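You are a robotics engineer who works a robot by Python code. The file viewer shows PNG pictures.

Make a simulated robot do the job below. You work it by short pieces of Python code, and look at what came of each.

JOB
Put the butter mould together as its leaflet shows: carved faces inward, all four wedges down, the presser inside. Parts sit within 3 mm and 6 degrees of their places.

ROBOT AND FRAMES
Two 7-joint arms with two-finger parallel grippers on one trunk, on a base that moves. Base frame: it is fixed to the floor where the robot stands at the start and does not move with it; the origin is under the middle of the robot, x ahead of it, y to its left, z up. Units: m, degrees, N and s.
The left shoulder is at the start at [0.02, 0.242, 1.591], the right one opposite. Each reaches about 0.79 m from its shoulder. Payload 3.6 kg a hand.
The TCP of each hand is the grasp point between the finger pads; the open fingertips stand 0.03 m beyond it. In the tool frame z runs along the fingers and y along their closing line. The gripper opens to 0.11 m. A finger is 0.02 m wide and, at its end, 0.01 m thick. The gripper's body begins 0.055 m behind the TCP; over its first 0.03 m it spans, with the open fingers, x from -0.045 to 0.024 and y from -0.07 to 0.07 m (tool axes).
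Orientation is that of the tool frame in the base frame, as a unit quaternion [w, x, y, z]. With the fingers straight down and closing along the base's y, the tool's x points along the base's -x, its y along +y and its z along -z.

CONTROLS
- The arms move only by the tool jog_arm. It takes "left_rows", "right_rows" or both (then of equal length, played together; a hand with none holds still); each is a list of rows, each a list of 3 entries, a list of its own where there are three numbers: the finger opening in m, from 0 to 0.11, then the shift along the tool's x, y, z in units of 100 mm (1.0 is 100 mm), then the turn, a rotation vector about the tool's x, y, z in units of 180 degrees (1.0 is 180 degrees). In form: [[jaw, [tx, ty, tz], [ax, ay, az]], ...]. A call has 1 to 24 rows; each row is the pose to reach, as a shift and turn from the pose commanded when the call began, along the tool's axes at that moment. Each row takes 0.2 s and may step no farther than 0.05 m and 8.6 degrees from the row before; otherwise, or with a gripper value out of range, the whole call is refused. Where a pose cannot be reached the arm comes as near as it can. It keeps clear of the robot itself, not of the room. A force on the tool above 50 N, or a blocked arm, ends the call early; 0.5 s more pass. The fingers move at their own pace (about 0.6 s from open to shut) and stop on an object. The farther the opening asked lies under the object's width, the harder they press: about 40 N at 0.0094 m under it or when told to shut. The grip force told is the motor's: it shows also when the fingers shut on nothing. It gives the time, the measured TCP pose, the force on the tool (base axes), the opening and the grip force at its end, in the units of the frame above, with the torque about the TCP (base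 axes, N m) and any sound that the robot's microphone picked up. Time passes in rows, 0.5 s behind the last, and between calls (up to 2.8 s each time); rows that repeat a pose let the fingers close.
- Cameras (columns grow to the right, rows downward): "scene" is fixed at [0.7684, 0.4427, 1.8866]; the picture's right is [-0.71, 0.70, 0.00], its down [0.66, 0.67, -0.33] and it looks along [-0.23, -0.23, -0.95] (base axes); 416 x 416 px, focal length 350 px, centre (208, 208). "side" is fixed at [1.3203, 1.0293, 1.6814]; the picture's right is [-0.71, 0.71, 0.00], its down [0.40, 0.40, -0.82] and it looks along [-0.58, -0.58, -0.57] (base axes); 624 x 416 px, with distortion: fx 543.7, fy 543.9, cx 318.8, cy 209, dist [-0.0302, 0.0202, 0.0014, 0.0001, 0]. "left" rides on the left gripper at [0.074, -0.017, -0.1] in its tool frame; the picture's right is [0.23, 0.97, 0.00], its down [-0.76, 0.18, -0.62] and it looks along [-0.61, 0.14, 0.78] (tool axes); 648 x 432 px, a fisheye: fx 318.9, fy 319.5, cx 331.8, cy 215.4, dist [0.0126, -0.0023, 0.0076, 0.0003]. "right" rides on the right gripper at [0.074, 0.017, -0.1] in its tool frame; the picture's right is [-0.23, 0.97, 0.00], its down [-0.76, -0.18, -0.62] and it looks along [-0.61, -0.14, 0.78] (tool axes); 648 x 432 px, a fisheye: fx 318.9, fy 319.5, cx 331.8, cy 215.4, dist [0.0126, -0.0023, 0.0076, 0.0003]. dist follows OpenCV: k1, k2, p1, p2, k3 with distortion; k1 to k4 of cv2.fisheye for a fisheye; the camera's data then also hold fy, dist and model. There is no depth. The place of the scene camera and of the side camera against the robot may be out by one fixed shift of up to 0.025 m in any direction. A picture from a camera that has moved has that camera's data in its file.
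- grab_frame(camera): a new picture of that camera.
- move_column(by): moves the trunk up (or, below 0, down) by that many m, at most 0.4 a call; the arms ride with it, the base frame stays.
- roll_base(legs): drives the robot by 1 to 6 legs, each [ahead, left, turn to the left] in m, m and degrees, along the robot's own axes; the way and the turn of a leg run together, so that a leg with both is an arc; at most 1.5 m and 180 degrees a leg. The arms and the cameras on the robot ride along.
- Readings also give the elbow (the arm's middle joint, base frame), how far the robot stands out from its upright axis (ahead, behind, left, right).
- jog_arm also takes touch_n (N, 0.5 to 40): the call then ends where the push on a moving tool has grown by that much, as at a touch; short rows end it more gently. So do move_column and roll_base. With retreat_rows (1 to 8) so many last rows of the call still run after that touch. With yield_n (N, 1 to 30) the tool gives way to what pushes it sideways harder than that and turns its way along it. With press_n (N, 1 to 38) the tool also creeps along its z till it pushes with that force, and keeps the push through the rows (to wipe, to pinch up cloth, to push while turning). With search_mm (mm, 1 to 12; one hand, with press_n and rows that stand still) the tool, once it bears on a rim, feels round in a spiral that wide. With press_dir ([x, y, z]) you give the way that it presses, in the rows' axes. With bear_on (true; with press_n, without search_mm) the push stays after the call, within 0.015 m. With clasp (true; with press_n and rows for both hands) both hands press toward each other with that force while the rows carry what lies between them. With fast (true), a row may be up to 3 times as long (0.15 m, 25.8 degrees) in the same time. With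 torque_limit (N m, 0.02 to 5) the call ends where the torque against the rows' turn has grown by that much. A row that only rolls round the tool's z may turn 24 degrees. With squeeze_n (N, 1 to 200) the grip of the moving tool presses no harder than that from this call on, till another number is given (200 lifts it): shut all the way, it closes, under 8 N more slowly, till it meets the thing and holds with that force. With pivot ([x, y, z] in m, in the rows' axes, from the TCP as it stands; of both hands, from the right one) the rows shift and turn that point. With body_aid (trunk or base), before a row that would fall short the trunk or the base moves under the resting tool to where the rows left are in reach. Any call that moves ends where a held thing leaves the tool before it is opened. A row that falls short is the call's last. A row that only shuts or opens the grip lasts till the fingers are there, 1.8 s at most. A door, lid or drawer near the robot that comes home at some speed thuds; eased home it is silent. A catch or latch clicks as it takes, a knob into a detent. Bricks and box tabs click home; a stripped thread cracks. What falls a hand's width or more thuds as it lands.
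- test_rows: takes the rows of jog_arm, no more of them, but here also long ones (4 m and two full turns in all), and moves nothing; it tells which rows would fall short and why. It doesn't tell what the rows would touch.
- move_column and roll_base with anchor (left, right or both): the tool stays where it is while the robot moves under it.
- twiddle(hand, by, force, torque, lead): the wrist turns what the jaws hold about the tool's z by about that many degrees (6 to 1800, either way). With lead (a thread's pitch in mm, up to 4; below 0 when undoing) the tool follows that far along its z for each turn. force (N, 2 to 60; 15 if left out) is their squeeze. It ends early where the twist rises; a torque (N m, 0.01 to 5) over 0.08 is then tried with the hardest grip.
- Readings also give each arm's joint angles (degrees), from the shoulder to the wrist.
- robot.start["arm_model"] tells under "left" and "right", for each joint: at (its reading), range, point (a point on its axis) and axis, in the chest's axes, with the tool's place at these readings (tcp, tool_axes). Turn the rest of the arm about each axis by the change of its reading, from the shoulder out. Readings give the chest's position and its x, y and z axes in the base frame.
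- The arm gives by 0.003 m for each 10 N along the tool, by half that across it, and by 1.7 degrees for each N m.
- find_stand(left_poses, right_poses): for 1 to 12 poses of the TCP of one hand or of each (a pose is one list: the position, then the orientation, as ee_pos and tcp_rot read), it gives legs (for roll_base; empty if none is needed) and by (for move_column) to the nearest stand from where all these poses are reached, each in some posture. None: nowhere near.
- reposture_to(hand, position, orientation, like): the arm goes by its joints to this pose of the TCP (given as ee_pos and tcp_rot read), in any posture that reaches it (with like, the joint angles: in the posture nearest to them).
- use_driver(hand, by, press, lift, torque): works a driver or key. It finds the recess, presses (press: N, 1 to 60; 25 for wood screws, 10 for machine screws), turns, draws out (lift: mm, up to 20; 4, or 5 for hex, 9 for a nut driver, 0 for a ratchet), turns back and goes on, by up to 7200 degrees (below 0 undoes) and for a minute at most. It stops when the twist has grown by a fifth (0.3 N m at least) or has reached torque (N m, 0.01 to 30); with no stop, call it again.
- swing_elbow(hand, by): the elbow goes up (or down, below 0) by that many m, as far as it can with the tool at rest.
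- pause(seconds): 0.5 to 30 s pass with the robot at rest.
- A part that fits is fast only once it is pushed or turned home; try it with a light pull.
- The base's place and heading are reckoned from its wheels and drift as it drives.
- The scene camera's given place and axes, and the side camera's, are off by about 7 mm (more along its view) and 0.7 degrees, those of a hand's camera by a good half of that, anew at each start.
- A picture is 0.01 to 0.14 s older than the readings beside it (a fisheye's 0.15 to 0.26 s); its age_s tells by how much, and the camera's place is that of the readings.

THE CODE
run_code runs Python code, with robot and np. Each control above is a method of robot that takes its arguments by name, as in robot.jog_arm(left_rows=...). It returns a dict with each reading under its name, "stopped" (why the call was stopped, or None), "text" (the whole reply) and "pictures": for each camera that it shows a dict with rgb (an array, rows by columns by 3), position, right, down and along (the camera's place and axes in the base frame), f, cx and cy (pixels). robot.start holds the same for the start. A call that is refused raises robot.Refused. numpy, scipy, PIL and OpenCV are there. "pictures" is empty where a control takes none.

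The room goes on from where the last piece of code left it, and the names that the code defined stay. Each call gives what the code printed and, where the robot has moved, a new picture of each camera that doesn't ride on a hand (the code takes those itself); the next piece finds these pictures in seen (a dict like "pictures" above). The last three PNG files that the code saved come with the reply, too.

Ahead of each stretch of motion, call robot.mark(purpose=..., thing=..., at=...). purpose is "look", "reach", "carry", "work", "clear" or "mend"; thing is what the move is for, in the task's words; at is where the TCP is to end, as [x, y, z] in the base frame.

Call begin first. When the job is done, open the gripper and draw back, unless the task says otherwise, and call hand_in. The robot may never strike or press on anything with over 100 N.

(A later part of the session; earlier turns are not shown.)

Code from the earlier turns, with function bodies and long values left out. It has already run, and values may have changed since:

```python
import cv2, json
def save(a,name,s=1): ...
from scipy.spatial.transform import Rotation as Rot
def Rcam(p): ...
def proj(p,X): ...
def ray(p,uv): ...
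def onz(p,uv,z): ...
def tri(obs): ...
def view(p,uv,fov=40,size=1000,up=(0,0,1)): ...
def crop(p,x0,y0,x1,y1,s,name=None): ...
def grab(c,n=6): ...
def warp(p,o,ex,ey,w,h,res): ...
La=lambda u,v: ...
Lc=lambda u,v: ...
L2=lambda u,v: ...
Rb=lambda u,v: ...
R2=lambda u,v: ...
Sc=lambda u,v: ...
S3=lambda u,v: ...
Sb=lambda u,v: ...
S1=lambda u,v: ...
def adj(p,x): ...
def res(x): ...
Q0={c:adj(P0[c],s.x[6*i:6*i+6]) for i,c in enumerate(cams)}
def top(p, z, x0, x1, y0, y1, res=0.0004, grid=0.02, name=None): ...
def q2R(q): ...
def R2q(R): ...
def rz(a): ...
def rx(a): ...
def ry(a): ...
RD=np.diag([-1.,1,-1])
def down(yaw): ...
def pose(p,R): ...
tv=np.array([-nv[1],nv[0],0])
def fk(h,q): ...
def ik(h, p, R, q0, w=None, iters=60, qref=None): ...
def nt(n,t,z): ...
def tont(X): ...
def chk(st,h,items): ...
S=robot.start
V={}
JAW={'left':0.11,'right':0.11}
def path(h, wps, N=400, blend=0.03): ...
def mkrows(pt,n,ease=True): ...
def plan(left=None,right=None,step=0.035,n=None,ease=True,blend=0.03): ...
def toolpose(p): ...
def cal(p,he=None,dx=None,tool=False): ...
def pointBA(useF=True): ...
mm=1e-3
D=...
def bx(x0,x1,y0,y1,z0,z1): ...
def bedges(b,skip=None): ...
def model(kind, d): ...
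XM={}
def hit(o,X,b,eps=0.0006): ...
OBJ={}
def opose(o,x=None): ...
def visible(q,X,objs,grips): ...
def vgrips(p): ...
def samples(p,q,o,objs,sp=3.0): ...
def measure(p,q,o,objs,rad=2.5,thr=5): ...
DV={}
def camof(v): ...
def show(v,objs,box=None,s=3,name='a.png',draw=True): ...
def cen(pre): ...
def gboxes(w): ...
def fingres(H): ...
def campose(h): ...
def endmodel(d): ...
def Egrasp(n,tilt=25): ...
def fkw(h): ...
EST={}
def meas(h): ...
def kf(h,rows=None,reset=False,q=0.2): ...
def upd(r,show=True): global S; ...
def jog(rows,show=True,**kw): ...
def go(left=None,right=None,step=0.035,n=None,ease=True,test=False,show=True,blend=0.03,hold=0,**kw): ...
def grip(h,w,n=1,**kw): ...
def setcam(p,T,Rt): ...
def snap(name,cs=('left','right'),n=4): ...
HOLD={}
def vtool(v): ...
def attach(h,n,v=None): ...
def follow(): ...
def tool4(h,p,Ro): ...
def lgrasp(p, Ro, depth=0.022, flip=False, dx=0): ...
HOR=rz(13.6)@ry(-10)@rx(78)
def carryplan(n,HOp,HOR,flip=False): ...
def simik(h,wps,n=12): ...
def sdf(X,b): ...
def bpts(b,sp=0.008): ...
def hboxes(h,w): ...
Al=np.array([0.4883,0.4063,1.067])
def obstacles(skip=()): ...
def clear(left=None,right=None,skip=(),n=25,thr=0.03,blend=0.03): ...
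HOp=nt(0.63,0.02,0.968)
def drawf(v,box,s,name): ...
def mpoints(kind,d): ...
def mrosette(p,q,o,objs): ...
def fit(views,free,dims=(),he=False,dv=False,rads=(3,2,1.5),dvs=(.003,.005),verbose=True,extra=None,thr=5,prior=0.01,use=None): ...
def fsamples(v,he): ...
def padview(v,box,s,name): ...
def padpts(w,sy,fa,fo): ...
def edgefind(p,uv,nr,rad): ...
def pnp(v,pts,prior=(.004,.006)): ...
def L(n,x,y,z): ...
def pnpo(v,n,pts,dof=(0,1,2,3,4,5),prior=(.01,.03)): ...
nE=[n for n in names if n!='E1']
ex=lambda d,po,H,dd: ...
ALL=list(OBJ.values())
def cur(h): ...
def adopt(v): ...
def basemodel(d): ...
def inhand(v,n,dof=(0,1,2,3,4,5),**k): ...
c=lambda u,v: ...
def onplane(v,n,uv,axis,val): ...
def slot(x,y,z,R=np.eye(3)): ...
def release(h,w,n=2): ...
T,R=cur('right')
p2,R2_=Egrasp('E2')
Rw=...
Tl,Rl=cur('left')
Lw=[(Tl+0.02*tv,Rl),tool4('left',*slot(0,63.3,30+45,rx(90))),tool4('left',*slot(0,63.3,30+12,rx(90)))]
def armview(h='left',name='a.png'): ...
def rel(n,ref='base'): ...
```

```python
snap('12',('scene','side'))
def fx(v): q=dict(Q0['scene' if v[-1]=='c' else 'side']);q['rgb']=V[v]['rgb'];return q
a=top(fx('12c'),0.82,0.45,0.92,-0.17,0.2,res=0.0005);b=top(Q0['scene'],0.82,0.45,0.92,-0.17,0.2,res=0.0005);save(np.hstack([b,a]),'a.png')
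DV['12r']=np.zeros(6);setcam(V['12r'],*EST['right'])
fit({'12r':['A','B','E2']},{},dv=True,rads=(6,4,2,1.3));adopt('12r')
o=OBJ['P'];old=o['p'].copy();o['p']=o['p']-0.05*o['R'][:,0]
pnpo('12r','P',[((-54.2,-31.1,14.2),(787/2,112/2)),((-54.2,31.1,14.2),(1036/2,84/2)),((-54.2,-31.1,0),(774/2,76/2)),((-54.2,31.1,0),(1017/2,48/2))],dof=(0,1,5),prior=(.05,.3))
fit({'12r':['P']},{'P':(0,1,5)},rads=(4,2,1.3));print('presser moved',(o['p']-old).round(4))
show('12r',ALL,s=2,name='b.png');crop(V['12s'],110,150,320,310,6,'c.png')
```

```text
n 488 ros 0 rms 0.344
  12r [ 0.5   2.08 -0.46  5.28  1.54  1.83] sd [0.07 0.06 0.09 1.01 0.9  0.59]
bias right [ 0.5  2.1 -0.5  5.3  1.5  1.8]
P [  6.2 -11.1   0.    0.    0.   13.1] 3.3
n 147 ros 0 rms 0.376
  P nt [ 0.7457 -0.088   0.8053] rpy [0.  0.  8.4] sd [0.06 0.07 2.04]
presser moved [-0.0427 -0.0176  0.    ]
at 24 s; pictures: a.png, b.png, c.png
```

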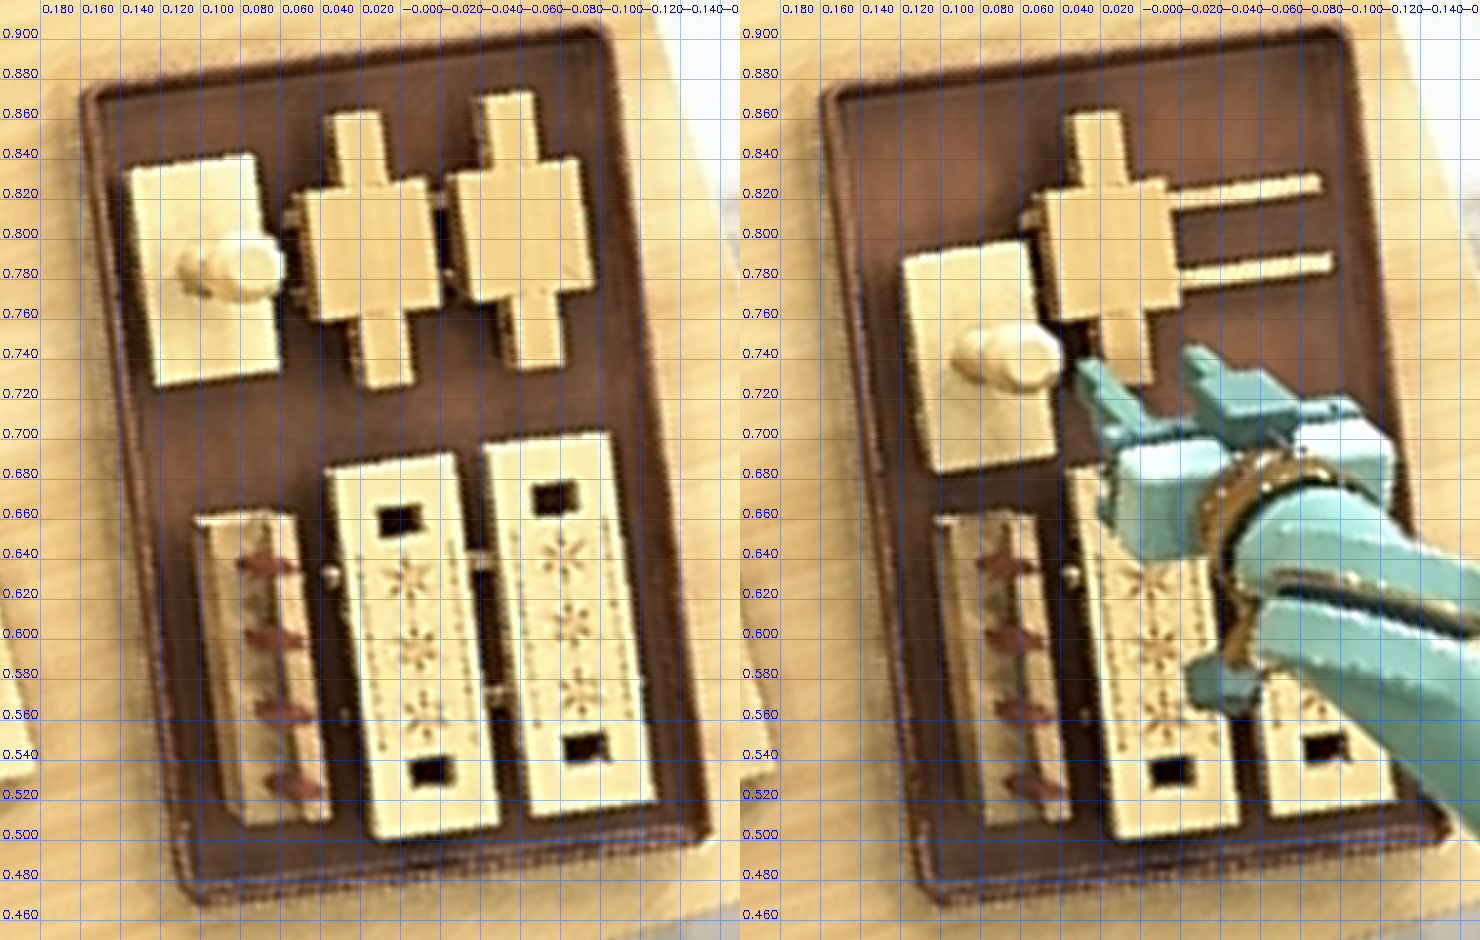

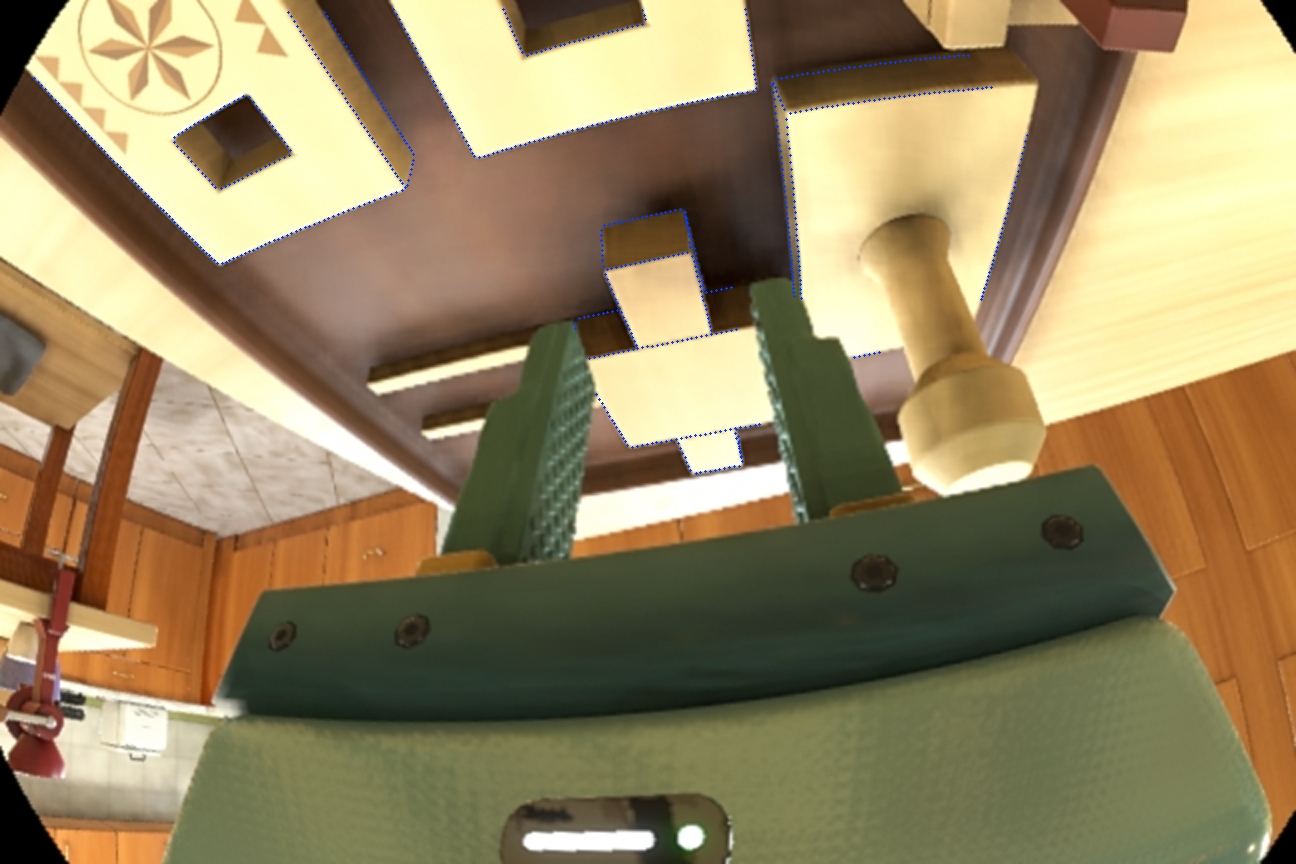

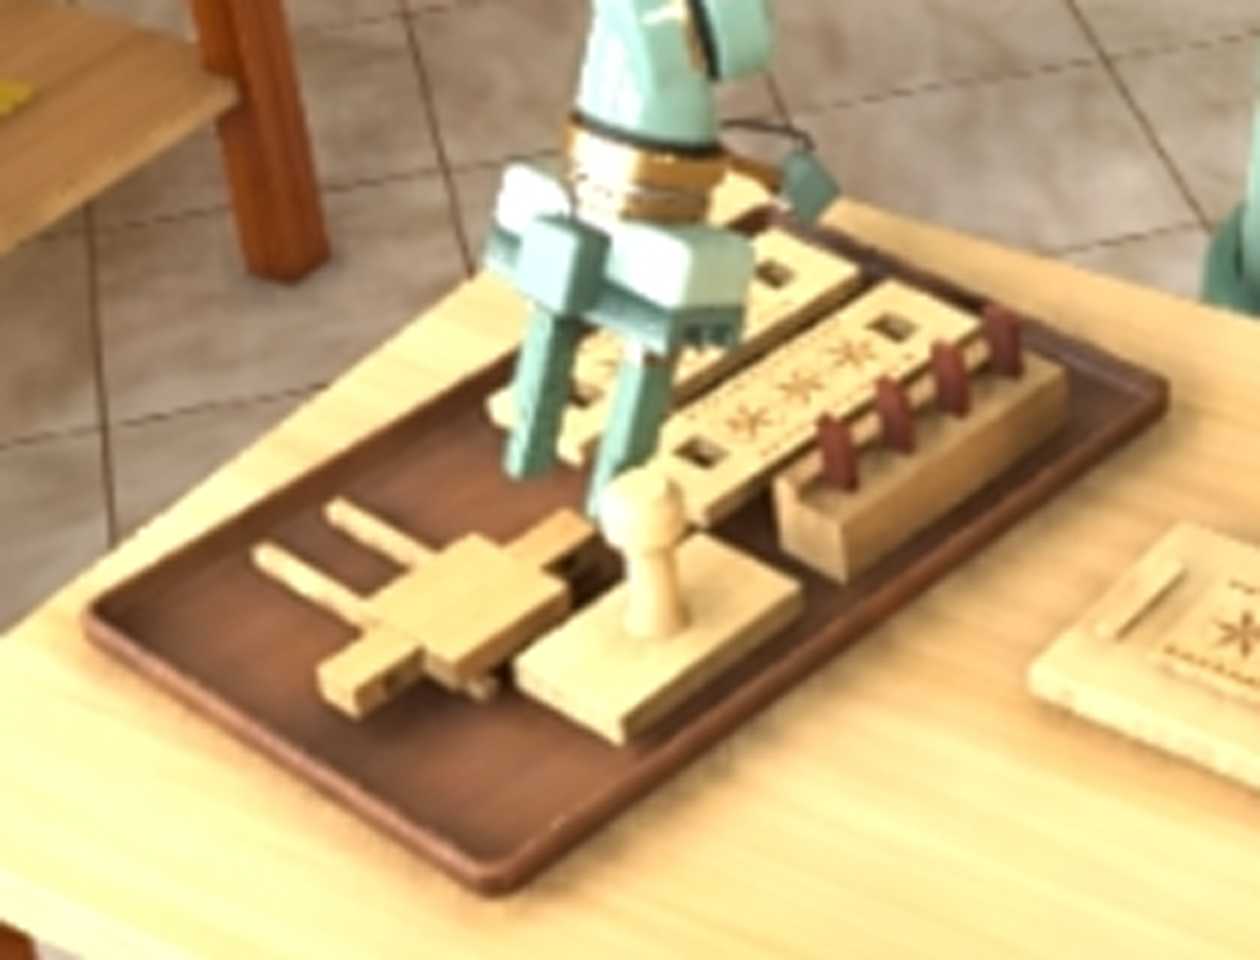

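```python
def mrosette(p,q,o,objs):
    Xl,r=mpoints(o['k'],D);out=[]
    for i,x in enumerate(Xl):
        X=o['p']+o['R']@x;ex,ey,ez=o['R'].T;vd=q['position']-X
        if vd@ez/np.linalg.norm(vd)<0.25: continue
        ring=X+np.array([np.cos(a)*ex+np.sin(a)*ey for a in np.linspace(0,6.28,16)])*(r*0.88);ring=np.r_[ring,X[None]]
        uv=proj(q,ring);H,W=p['rgb'].shape[:2]
        if not visible(q,ring,objs,vgrips(p)).all() or uv.min()<2 or uv[:,0].max()>W-2 or uv[:,1].max()>H-2 or np.hypot(uv[:,0]-W/2,uv[:,1]-H/2).max()>355: continue
        res=0.00025;n=int((r+0.008)/res);a=warp(q,X-n*res*(ex+ey),ex,ey,2*n,2*n,res)[...,1:].astype(np.float32).mean(2)
        a=a/(cv2.GaussianBlur(a,(0,0),14)+1)-1;k=int(r*0.8/res);c=np.zeros(2)
        yy,xx=np.mgrid[-k:k+1,-k:k+1];m=(np.hypot(xx,yy)<k).astype(np.float32)
        for it in range(3):
            t=cv2.getRectSubPix(a,(2*k+1,2*k+1),(n-.5+c[0],n-.5+c[1]))[::-1,::-1]*m
            cc=cv2.matchTemplate(a,t.copy(),cv2.TM_CCOEFF_NORMED);j,i2=np.unravel_index(cc.argmax(),cc.shape)
            if min(j,i2)<1 or max(j,i2)>len(cc)-2: c=None;break
            f=lambda a,b,c:0.5*(a-c)/(a-2*b+c)
            c=(c+np.array([i2+f(*cc[j,i2-1:i2+2]),j+f(*cc[j-1:j+2,i2])])+k-(n-.5))/2
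        if c is not None and cc.max()>0.5: out.append((i,proj(q,X+res*(c[0]*ex+c[1]*ey))))
    return out
vw={v:['base'] for v in['2l','3l','10l','10r','11l']};vw['12l']=['base','E1']
fit(vw,{},dims=['bw','bl','rw','rl','rh','ch','c0','c1','cw','ry'],dv=True,use=['base'],rads=(1.5,1.2),prior=.001,dvs=(.0015,.003))
adopt('12l');follow();rel('E1')
show('12l',[OBJ['base'],OBJ['E1']],(250,0,430,170),7,'a.png');show('12l',[OBJ['base']],(80,0,230,180),6,'b.png')
for u in[(875,148),(937,163),(921,234),(859,218)]: print(onplane('12l','E1',(60+u[0]/3,u[1]/3),1,11))
KN=[(14,11.5),(30,9.5),(52,8.5),(60,16),(72,16),(80,11)]
def knobview(v,box,s,o=None):
    o=o or OBJ['P'];q=camof(v) if 'hand' in V[v] else fx(v);a=crop(V[v],*box,s).copy();th=np.linspace(0,6.29,40)
    for z,r in KN:
        for u in (proj(q,(np.c_[r*np.cos(th),r*np.sin(th),z+0*th]*mm)@o['R'].T+o['p'])-box[:2])*s: cv2.circle(a,(int(u[0]),int(u[1])),1,(255,0,0),-1)
    return a
oldP=dict(p=old,R=rz(7.5))
save(np.hstack([knobview('12r',(400,80,560,270),4),knobview('4r',(470,50,630,240),4,oldP)]),'c.png')
```

```text
n 1723 ros 12 rms 0.296
{'bw': 60.52, 'bl': 95.45, 'rw': 31.27, 'rl': 54.28, 'rh': 7.1, 'ch': 6.14, 'c0': 72.35, 'c1': 82.51, 'cw': 27.47, 'ry': 25.67}
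  2l [ 0.61  0.69  1.75 -0.06  3.91  2.32] sd [0.45 0.41 0.58 2.08 2.08 1.68]
  3l [-0.04  0.31  0.84  0.75 -2.23 -1.15] sd [0.34 0.33 0.56 1.83 2.04 1.07]
  10l [-0.51  1.07 -0.2   1.18 -1.51  0.89] sd [0.44 0.44 0.71 1.99 2.03 1.24]
  10r [ 0.2  -0.2  -1.01  0.12  3.75  2.49] sd [0.5  0.53 0.6  1.76 1.9  1.68]
  11l [ 0.03 -0.3  -0.36  0.77 -2.11 -0.3 ] sd [0.44 0.44 0.7  1.99 2.02 1.23]
  12l [ 0.63  1.47 -0.73  0.29  3.6   1.19] sd [0.21 0.16 0.4  1.4  1.48 0.96]
bias left [ 0.   2.6 -1.1  0.  -0.   1.2]
E1 in base [ 0.81 64.71 40.19] [ 8.979e+01  3.100e-01 -1.000e-02]
[-54.27  11.     4.17]
[-54.35  11.    -4.01]
[-44.48  11.    -4.56]
[-44.61  11.     3.87]
at 24 s; pictures: a.png, b.png, c.png
```

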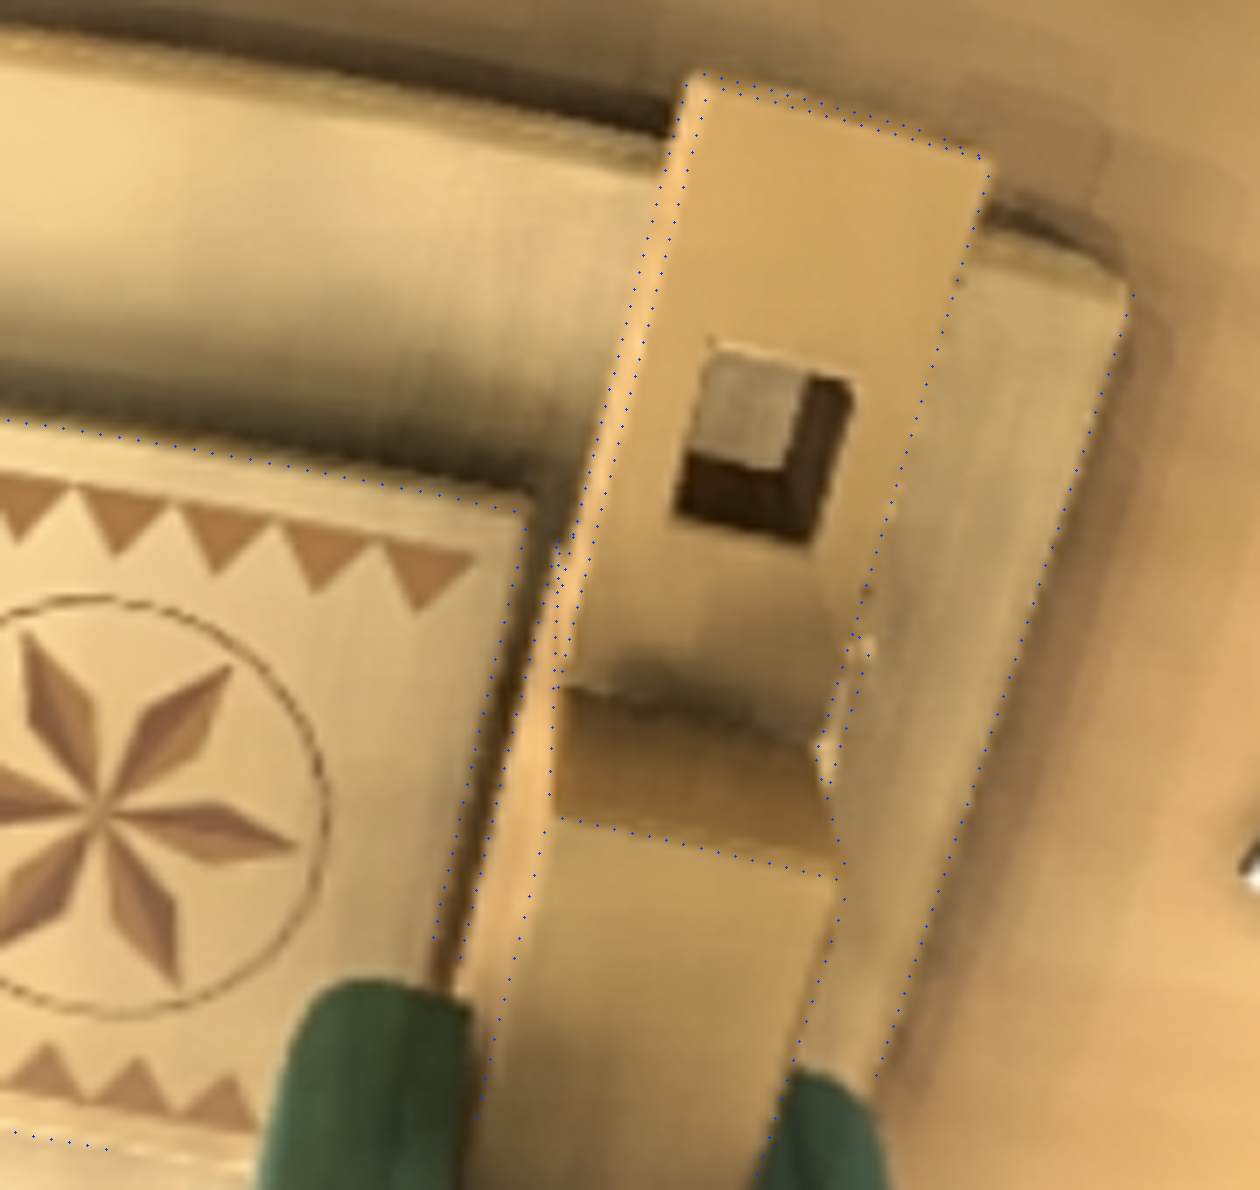

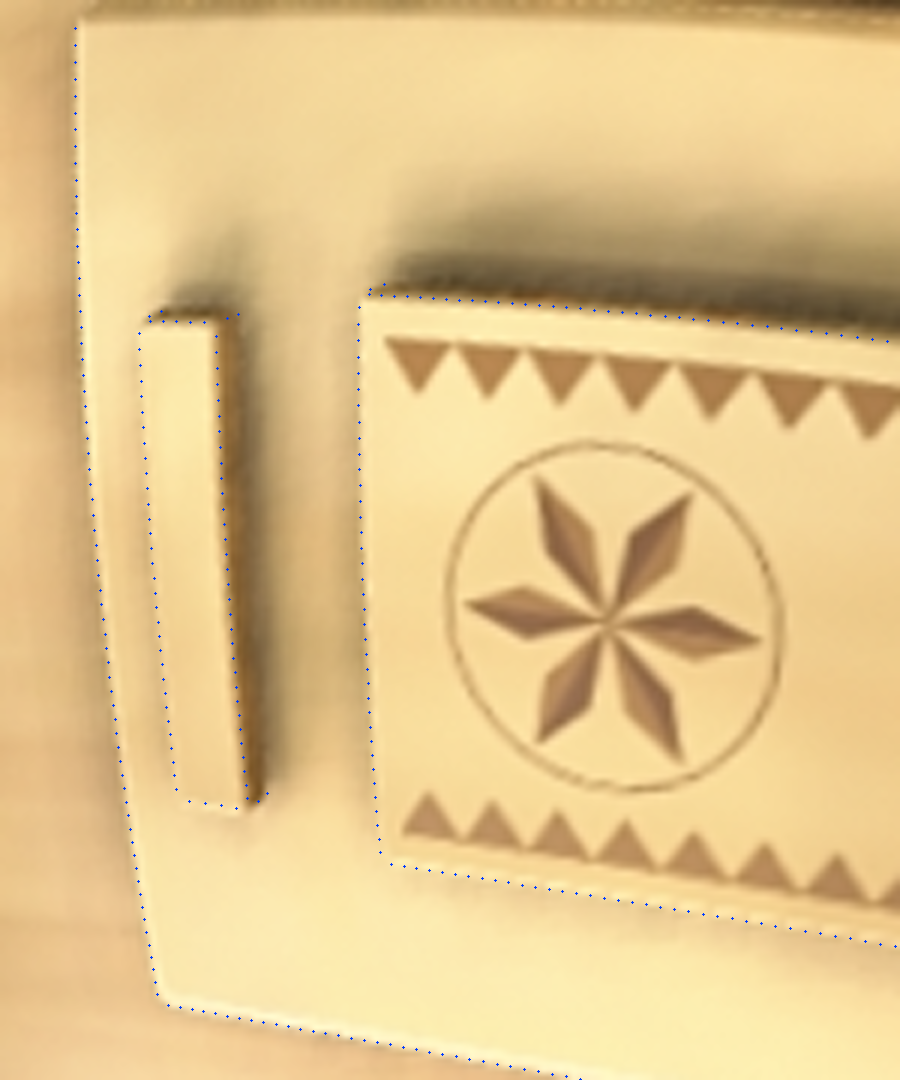

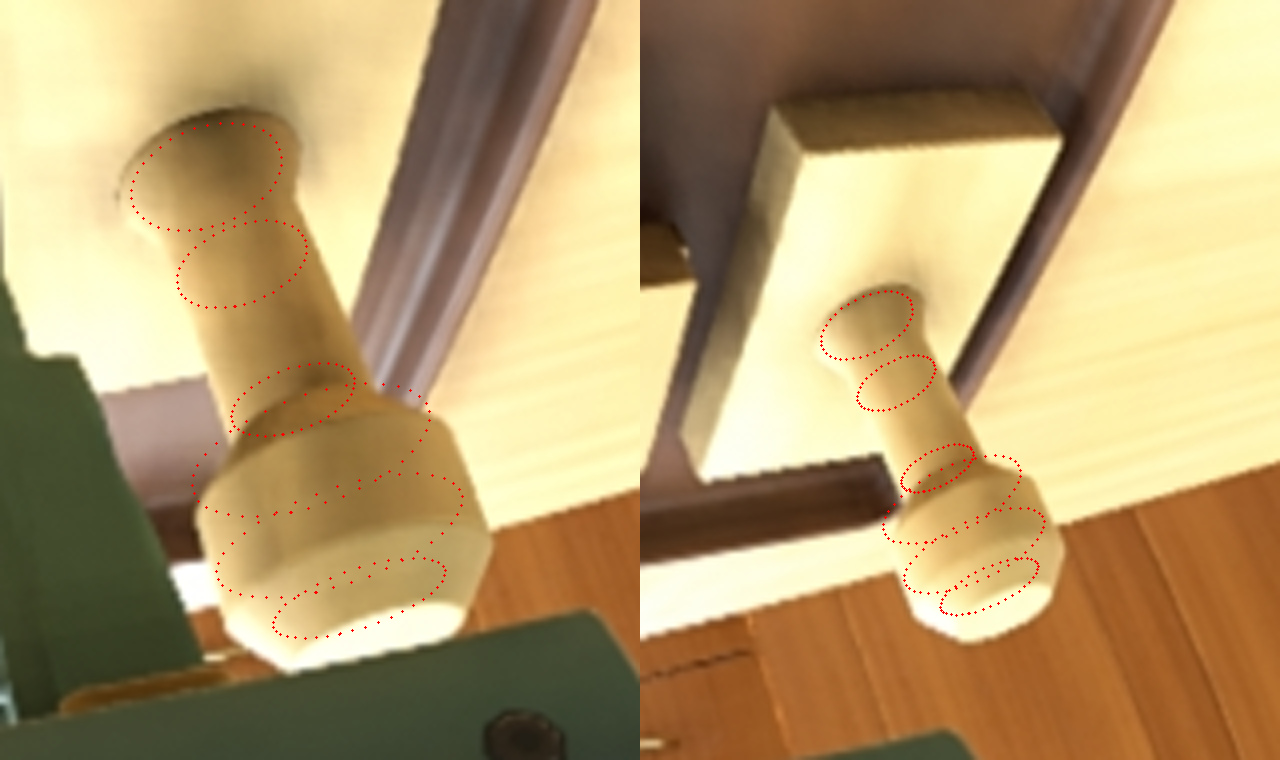

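```python
Lw=[tool4('left',*slot(0,63.2,38.5,rx(90))),tool4('left',*slot(0,63.2,29.8,rx(90)))]
robot.mark(purpose='carry',thing='end board',at=Lw[-1][0].tolist())
go(Lw,n=5,blend=0,hold=2,touch_n=5)
def loc(name,h='left',static=('base',),rads=(3,2,1.3),hand=True,dvs=(.002,.003)):
    follow();snap(name,(h,));v=name+h[0];held=[HOLD[h][0]] if h in HOLD else []
    if held and hand: fit({v:held+list(static)},{held[0]:(0,1,2,3,4,5)},rads=(2,1.3),prior=.002);attach(h,held[0],v)
    fit({v:held+list(static)},{},dv=True,rads=rads,use=static,dvs=dvs);adopt(v);follow()
    for n in held: rel(n)
    return v
loc('13')
show('13l',[OBJ['base'],OBJ['E1']],(60,0,520,300),3,'a.png')
```

```text
t 26.2 stopped: stopped in row 7 (left hand): the force on the tool changed by as much as was asked; the commanded pose now lies on the row's line, as far along as the tool got ["left joints allow a turn about the tool's z of: [220.0, -150.0]", "stopped in row 7 (left hand): the force on the tool changed by as much as was asked; the commanded pose now lies on the row's line, as far along as the tool got"] chest z 1.3621
  l nt [0.6212 0.2151 0.8842] F [-0.7, -0.6, 1.5] T [-0.04, 0.08, 0.04] w 0.0149 g 40.0 q [27, 12, -13, 69, 53, -112, 43] el [0.335 0.246 1.093]
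  r nt [ 0.708  -0.1532  0.874 ] F [0.1, 0.6, 0.7] T [0.02, -0.02, 0.03] w 0.0403 g 0.0 q [36, -1, -37, 52, 23, -72, 61] el [ 0.38  -0.275  1.116]
n 192 ros 0 rms 0.346
  E1 nt [0.6225 0.2173 0.8446] rpy [90.    0.31 13.4 ] sd [0.08 0.07 0.26 1.48 1.76 1.12]
in hand [-0.63  0.07 38.54] [-9.0060e+01  8.0000e-02  1.7969e+02]
n 382 ros 2 rms 0.279
  13l [-1.1  -1.03  0.68 -1.54  0.64  1.2 ] sd [0.11 0.11 0.16 1.22 1.27 0.94]
bias left [-1.1  1.6 -0.4 -1.5  0.6  2.4]
E1 in base [-0.32 63.23 32.25] [ 8.992e+01  3.600e-01 -1.000e-02]
at 26 s; pictures: scene, side, a.png
```

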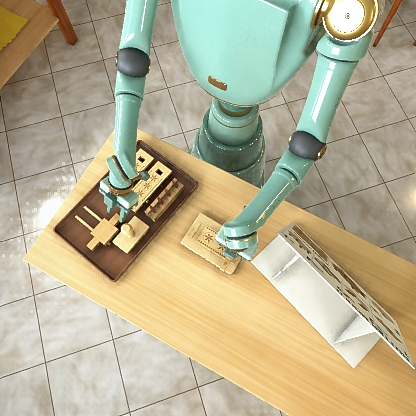

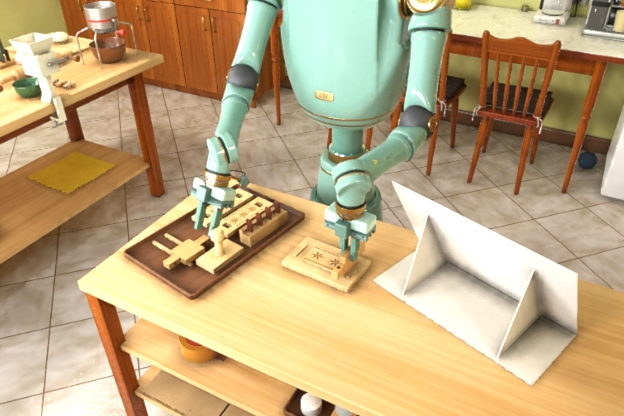

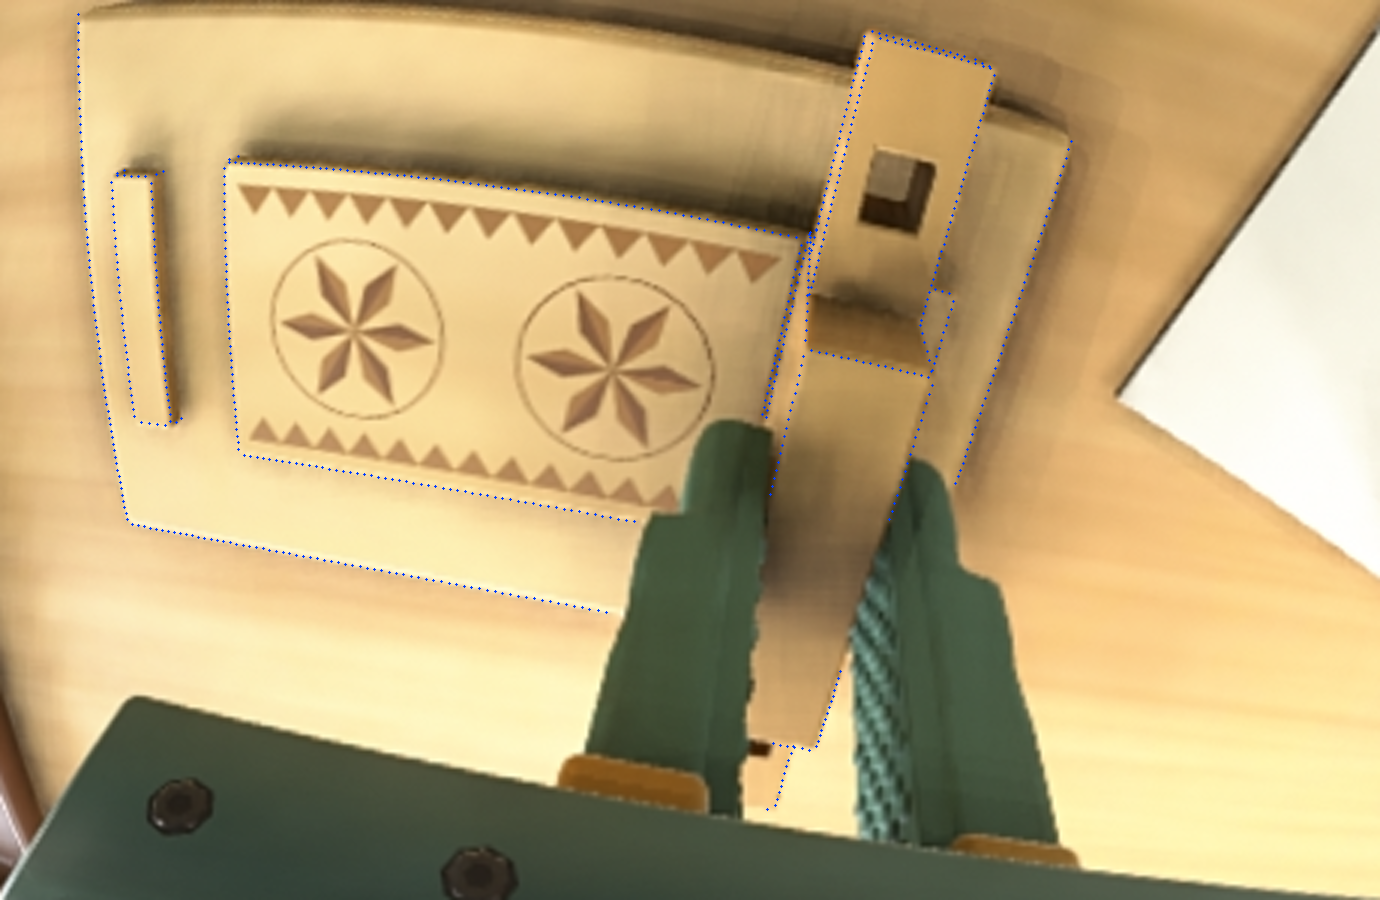

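```python
def pressermodel(d):
    B=[bx(-d['pl'],d['pl'],-d['pw'],d['pw'],0,d['pt'])];E=bedges(B[0]);B+=[bx(-11,11,-11,11,d['pt']+.5,60),bx(-17,17,-12,12,58,80),bx(-12,12,-17,17,58,80),bx(-12,12,-12,12,80,87)]
    return B,np.array(E)
XM['presser']=pressermodel
def hboxes(h,w):
    w=w/2/mm;s=-17 if h=='left' else 17
    return {'tips':[bx(-10,10,w,w+10,14,30),bx(-10,10,-w-10,-w,14,30)],'fing':[bx(-10,10,w,w+16,-55,14),bx(-10,10,-w-16,-w,-55,14)],'body':[bx(-24,24,-71,71,-115,-55),bx(-46,-20,-22,22,-105,-55),bx(-38,38,-38,38,-170,-115)],'cam':[bx(56,100,s-20,s+20,-132,-86)],'wrist':[bx(-42,42,-42,42,-235,-170)]}
snap('13',('right',));fit({'13r':['A','B','E2','P']},{},dv=True,rads=(3,2,1.3));adopt('13r');fit({'13r':['A','B','E2','P']},{'E2':(0,1,5)},rads=(2,1.3))
p2,R2_=Egrasp('E2')
clear(right=[(p2,R2_,0.034)])
for tl in(25,30,35):
    p,R=Egrasp('E2',tl);clear(right=[(p,R,0.034)],n=3)
```

```text
n 632 ros 0 rms 0.343
  13r [-0.48 -0.64 -0.52 -4.72 -1.   -0.43] sd [0.06 0.05 0.05 0.6  0.77 0.47]
bias right [ 0.   1.4 -1.   0.6  0.5  1.4]
n 168 ros 0 rms 0.351
  E2 nt [ 0.783  -0.1626  0.8202] rpy [0.   0.   7.43] sd [0.1  0.08 1.47]
clearances: [('r.tips', 'E2', (5.8), 1.0), ('r.fing', 'E2', (5.8), 1.0), ('r.fing', 'P', (7.6), 1.0), ('r.tips', 'table', (8.9), 1.0), ('r.body', 'P', (10.0), 1.0), ('r.tips', 'P', (10.3), 0.67), ('r.fing', 'table', (23.4), 1.0), ('r.body', 'rack', (24.8), 0.96), ('r.cam', 'rack', (28.6), 1.0)]
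clearances: [('r.tips', 'E2', (5.8), 1.0), ('r.fing', 'E2', (5.8), 1.0), ('r.fing', 'P', (7.6), 1.0), ('r.tips', 'table', (8.9), 1.0), ('r.body', 'P', (10.0), 1.0), ('r.tips', 'P', (11.4), 0.5), ('r.fing', 'table', (23.4), 1.0), ('r.body', 'rack', (24.8), 1.0), ('r.cam', 'rack', (28.6), 1.0)]
clearances: [('r.tips', 'E2', (5.8), 1.0), ('r.fing', 'E2', (5.8), 1.0), ('r.fing', 'P', (6.8), 1.0), ('r.tips', 'table', (8.2), 1.0), ('r.tips', 'P', (11.1), 0.5), ('r.body', 'P', (14.1), 1.0), ('r.body', 'rack', (17.4), 1.0), ('r.fing', 'table', (22.0), 1.0), ('r.cam', 'rack', (28.0), 1.0)]
clearances: [('r.tips', 'E2', (5.8), 1.0), ('r.fing', 'E2', (5.8), 1.0), ('r.fing', 'P', (6.2), 1.0), ('r.tips', 'table', (7.4), 1.0), ('r.body', 'rack', (9.2), 1.0), ('r.tips', 'P', (10.9), 0.5), ('r.body', 'P', (18.9), 1.0), ('r.fing', 'table', (20.5), 1.0), ('r.cam', 'rack', (27.9), 1.0), ('r.cam', 'B', (28.0), 1.0)]
at 26 s; pictures: none, as the robot has not moved
```

```python
robot.mark(purpose='clear',thing='end board',at=(cur('left')[0]+[0,0,0.05]).tolist())
release('left',0.034,1);del HOLD['left']
Tl,Rl=cur('left');lp,lR=lgrasp(HOp,HOR)
Lw=[(Tl+[0,0,0.045],Rl),(lp-0.04*lR[:,2],lR,0.04)]
Rw=[(p2,R2_,0.034)]
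robot.mark(purpose='reach',thing='end board',at=p2.tolist())
go(Lw,Rw,hold=1)
grip('right',0.0)
snap('14');fit({'14r':['A','B','E2','P']},{},dv=True,rads=(3,2,1.3),use=['A','B','P']);adopt('14r')
fit({'14r':['E2']},{'E2':(0,1,2,3,4,5)},rads=(2.5,1.5),prior=.001);attach('right','E2','14r')
fit({'14l':['base','E1','A','B','P']},{},dv=True,rads=(3,2,1.3),use=['base','A','B','P']);adopt('14l')
show('14r',ALL,(200,40,620,280),3,'a.png');show('14l',ALL,s=2,name='b.png')
```

```text
t 29.3 stopped: None ["left joints allow a turn about the tool's z of: [260.0, -10.0]", "right joints allow a turn about the tool's z of: [130.0, -240.0]"] chest z 1.3621
  l nt [0.6174 0.0336 1.0405] F [1.1, -0.2, 0.6] T [0.01, -0.01, 0.05] w 0.0393 g 0.0 q [26, -9, -12, 97, 62, -142, 71] el [0.329 0.128 1.091]
  r nt [ 0.7233 -0.1573  0.8413] F [-0.2, -0.7, -0.1] T [0.01, 0.01, -0.02] w 0.0349 g 0.1 q [44, -5, -39, 30, 21, -56, 56] el [ 0.402 -0.249  1.144]
t 29.9 stopped: None ["right joints allow a turn about the tool's z of: [130.0, -240.0]"] chest z 1.3621
  l nt [0.6175 0.0337 1.0404] F [0.4, 0.4, -0.2] T [-0.01, 0.01, -0.01] w 0.0393 g 0.2 q [26, -9, -12, 97, 62, -142, 71] el [0.329 0.128 1.091]
  r nt [ 0.7236 -0.1574  0.8415] F [0.6, 0.4, -0.4] T [0.01, 0.0, 0.0] w 0.0216 g 40.4 q [44, -5, -39, 30, 21, -56, 56] el [ 0.402 -0.249  1.144]
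n 507 ros 0 rms 0.404
  14r [ 0.12 -1.1   0.21  0.15 -0.12 -1.26] sd [0.04 0.04 0.06 0.49 1.17 0.5 ]
bias right [ 0.1  0.3 -0.8  0.7  0.4  0.1]
n 80 ros 0 rms 0.372
  E2 nt [ 0.7828 -0.1628  0.8211] rpy [-0.    0.01  7.44] sd [0.49 0.27 0.3  1.   0.96 0.98]
in hand [-44.95   0.63  43.44] [-179.99  -24.98  179.98]
n 427 ros 2 rms 0.308
  14l [ 0.22  0.64 -0.39  1.6  -6.01 -1.65] sd [0.6  0.33 0.21 1.21 2.72 0.59]
bias left [-0.8  2.2 -0.8  0.1 -5.4  0.8]
at 30 s; pictures: scene, side, a.png, b.png
```

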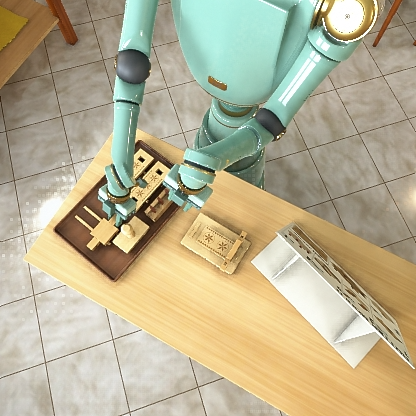

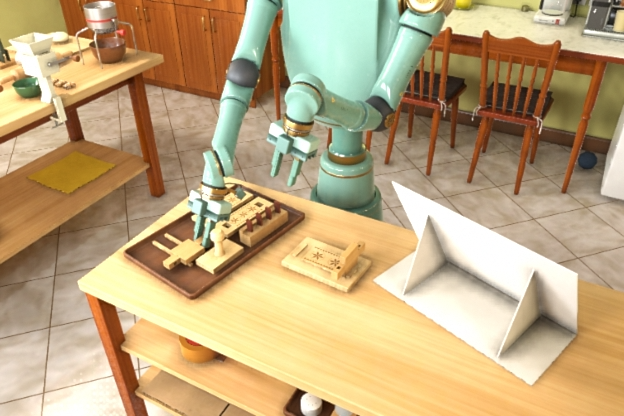

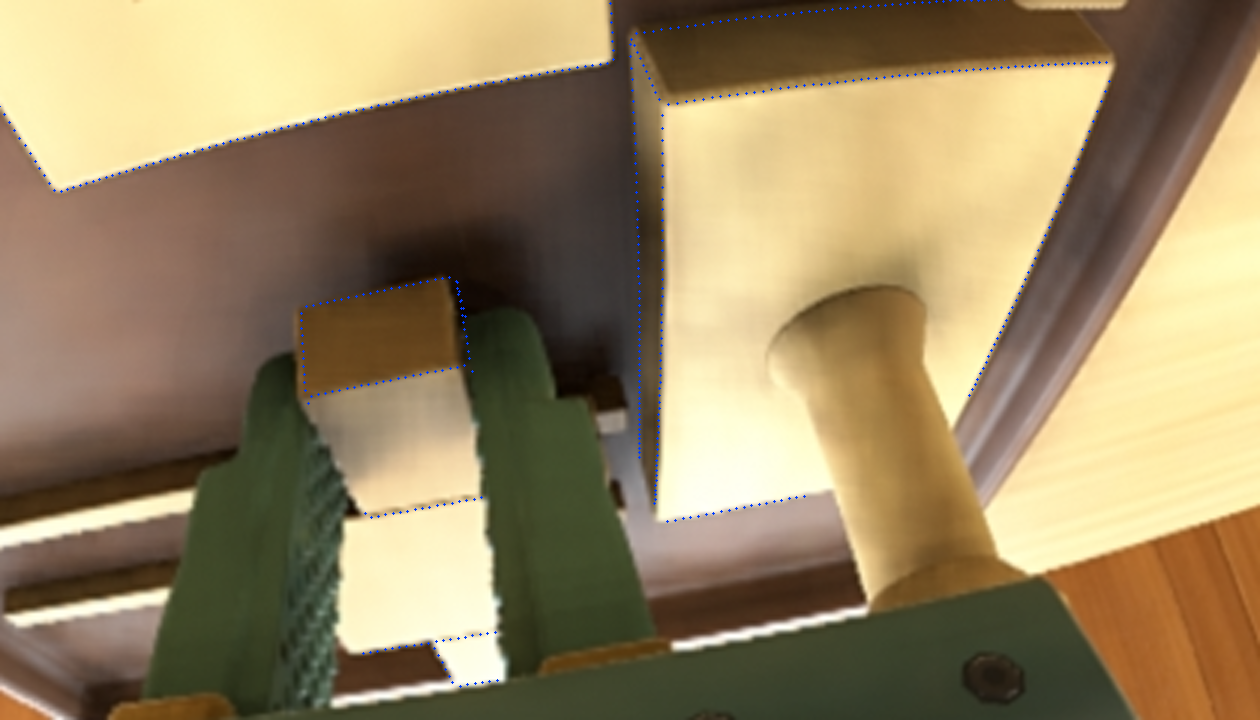

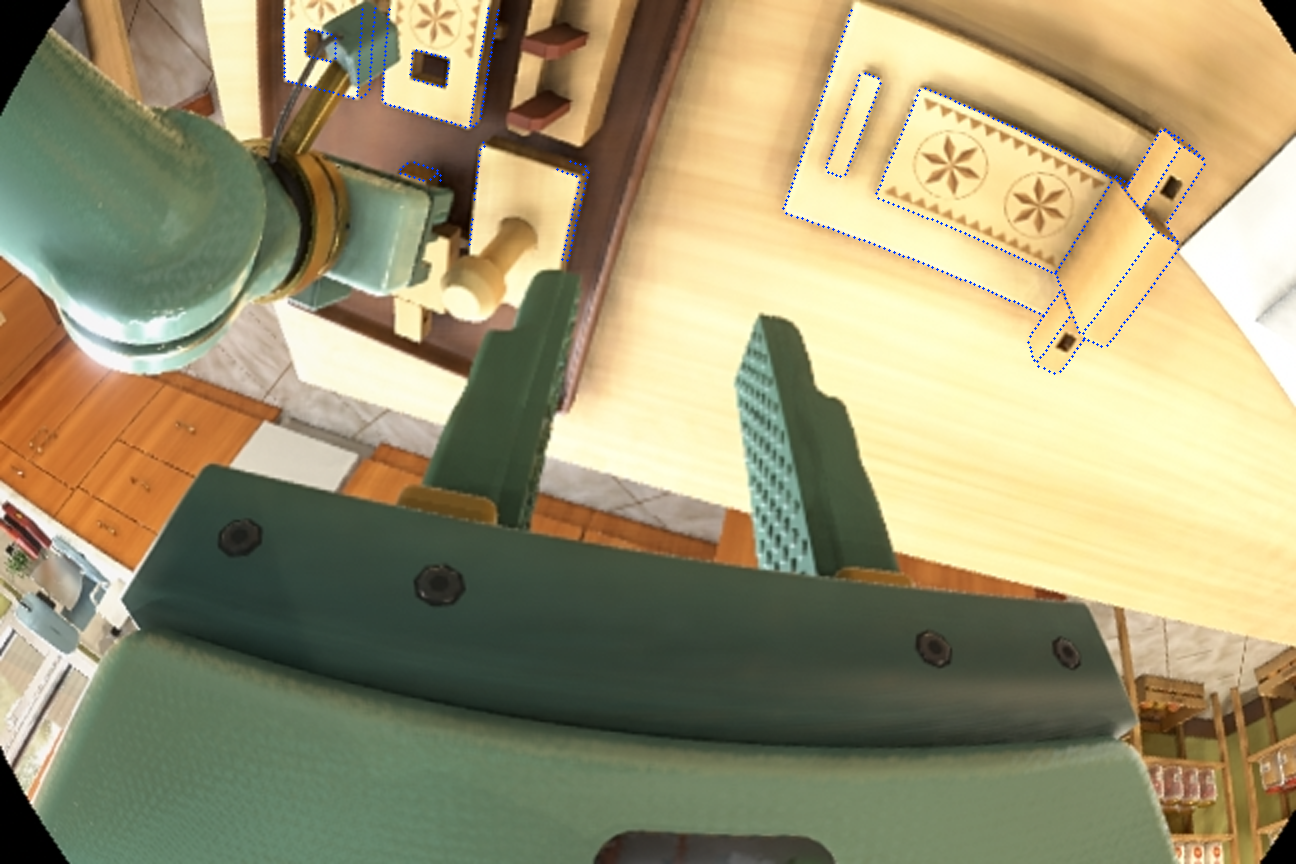

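```python
n_,pi_,Ri_=HOLD['right'];HOLD['right']=(n_,pi_*[1,0,1],Ri_);follow()
o=OBJ['E2']
Rw=[tool4('right',o['p']+[0,0,0.085]-0.008*tv,o['R']),tool4('right',HOp-0.09*tv+[0,0,0.005],HOR),tool4('right',HOp,HOR)]
clear(right=Rw,n=40)
```

```text
clearances: [('r.tips', 'table', (9.0), 0.0), ('r.body', 'P', (9.9), 0.0), ('r.held', 'P', (10.2), 0.0), ('r.held', 'table', (12.2), 0.0), ('r.fing', 'P', (13.8), 0.0), ('r.tips', 'P', (19.0), 0.0), ('r.held', 'l.tips', (19.0), 0.97), ('r.body', 'rack', (22.9), 1.0), ('r.fing', 'table', (23.5), 0.0), ('r.cam', 'rack', (29.5), 0.0)]
at 30 s; pictures: none, as the robot has not moved
```

```python
robot.mark(purpose='carry',thing='end board',at=Rw[-1][0].tolist())
go(right=Rw,hold=2);follow()
snap('15',('left','right','side'))
fit({'15l':['base','E1','B','P']},{},dv=True,rads=(3,2,1.3));adopt('15l')
fit({'15l':['E2']},{'E2':(0,1,2,3,4,5)},rads=(6,4,2,1.3),prior=.005)
show('15l',ALL,(130,0,630,260),3,'a.png');crop(V['15s'],200,90,400,260,5,'b.png')
```

```text
t 34.5 stopped: None ["right joints allow a turn about the tool's z of: [220.0, -60.0]"] chest z 1.3621
  l nt [0.6174 0.0337 1.0405] F [0.7, 0.2, -0.9] T [0.01, -0.01, 0.0] w 0.0393 g 0.0 q [26, -9, -12, 97, 62, -142, 71] el [0.329 0.128 1.091]
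  r nt [ 5.702e-01 -7.000e-04  9.618e-01] F [-0.5, 0.0, -0.8] T [-0.02, 0.03, 0.05] w 0.0216 g 39.9 q [5, -1, -24, 79, 102, -45, -6] el [ 0.229 -0.284  1.05 ]
n 516 ros 2 rms 0.323
  15l [-0.27 -0.23  0.39  1.25 -0.15  0.27] sd [0.46 0.35 0.16 1.31 2.05 0.63]
bias left [-1.1  2.  -0.4  1.3 -5.5  1. ]
n 228 ros 0 rms 0.404
  E2 nt [0.6288 0.021  0.9674] rpy [ 77.67 -10.36  13.47] sd [0.14 0.05 0.27 1.81 2.4  1.11]
at 34 s; pictures: scene, side, a.png, b.png
```

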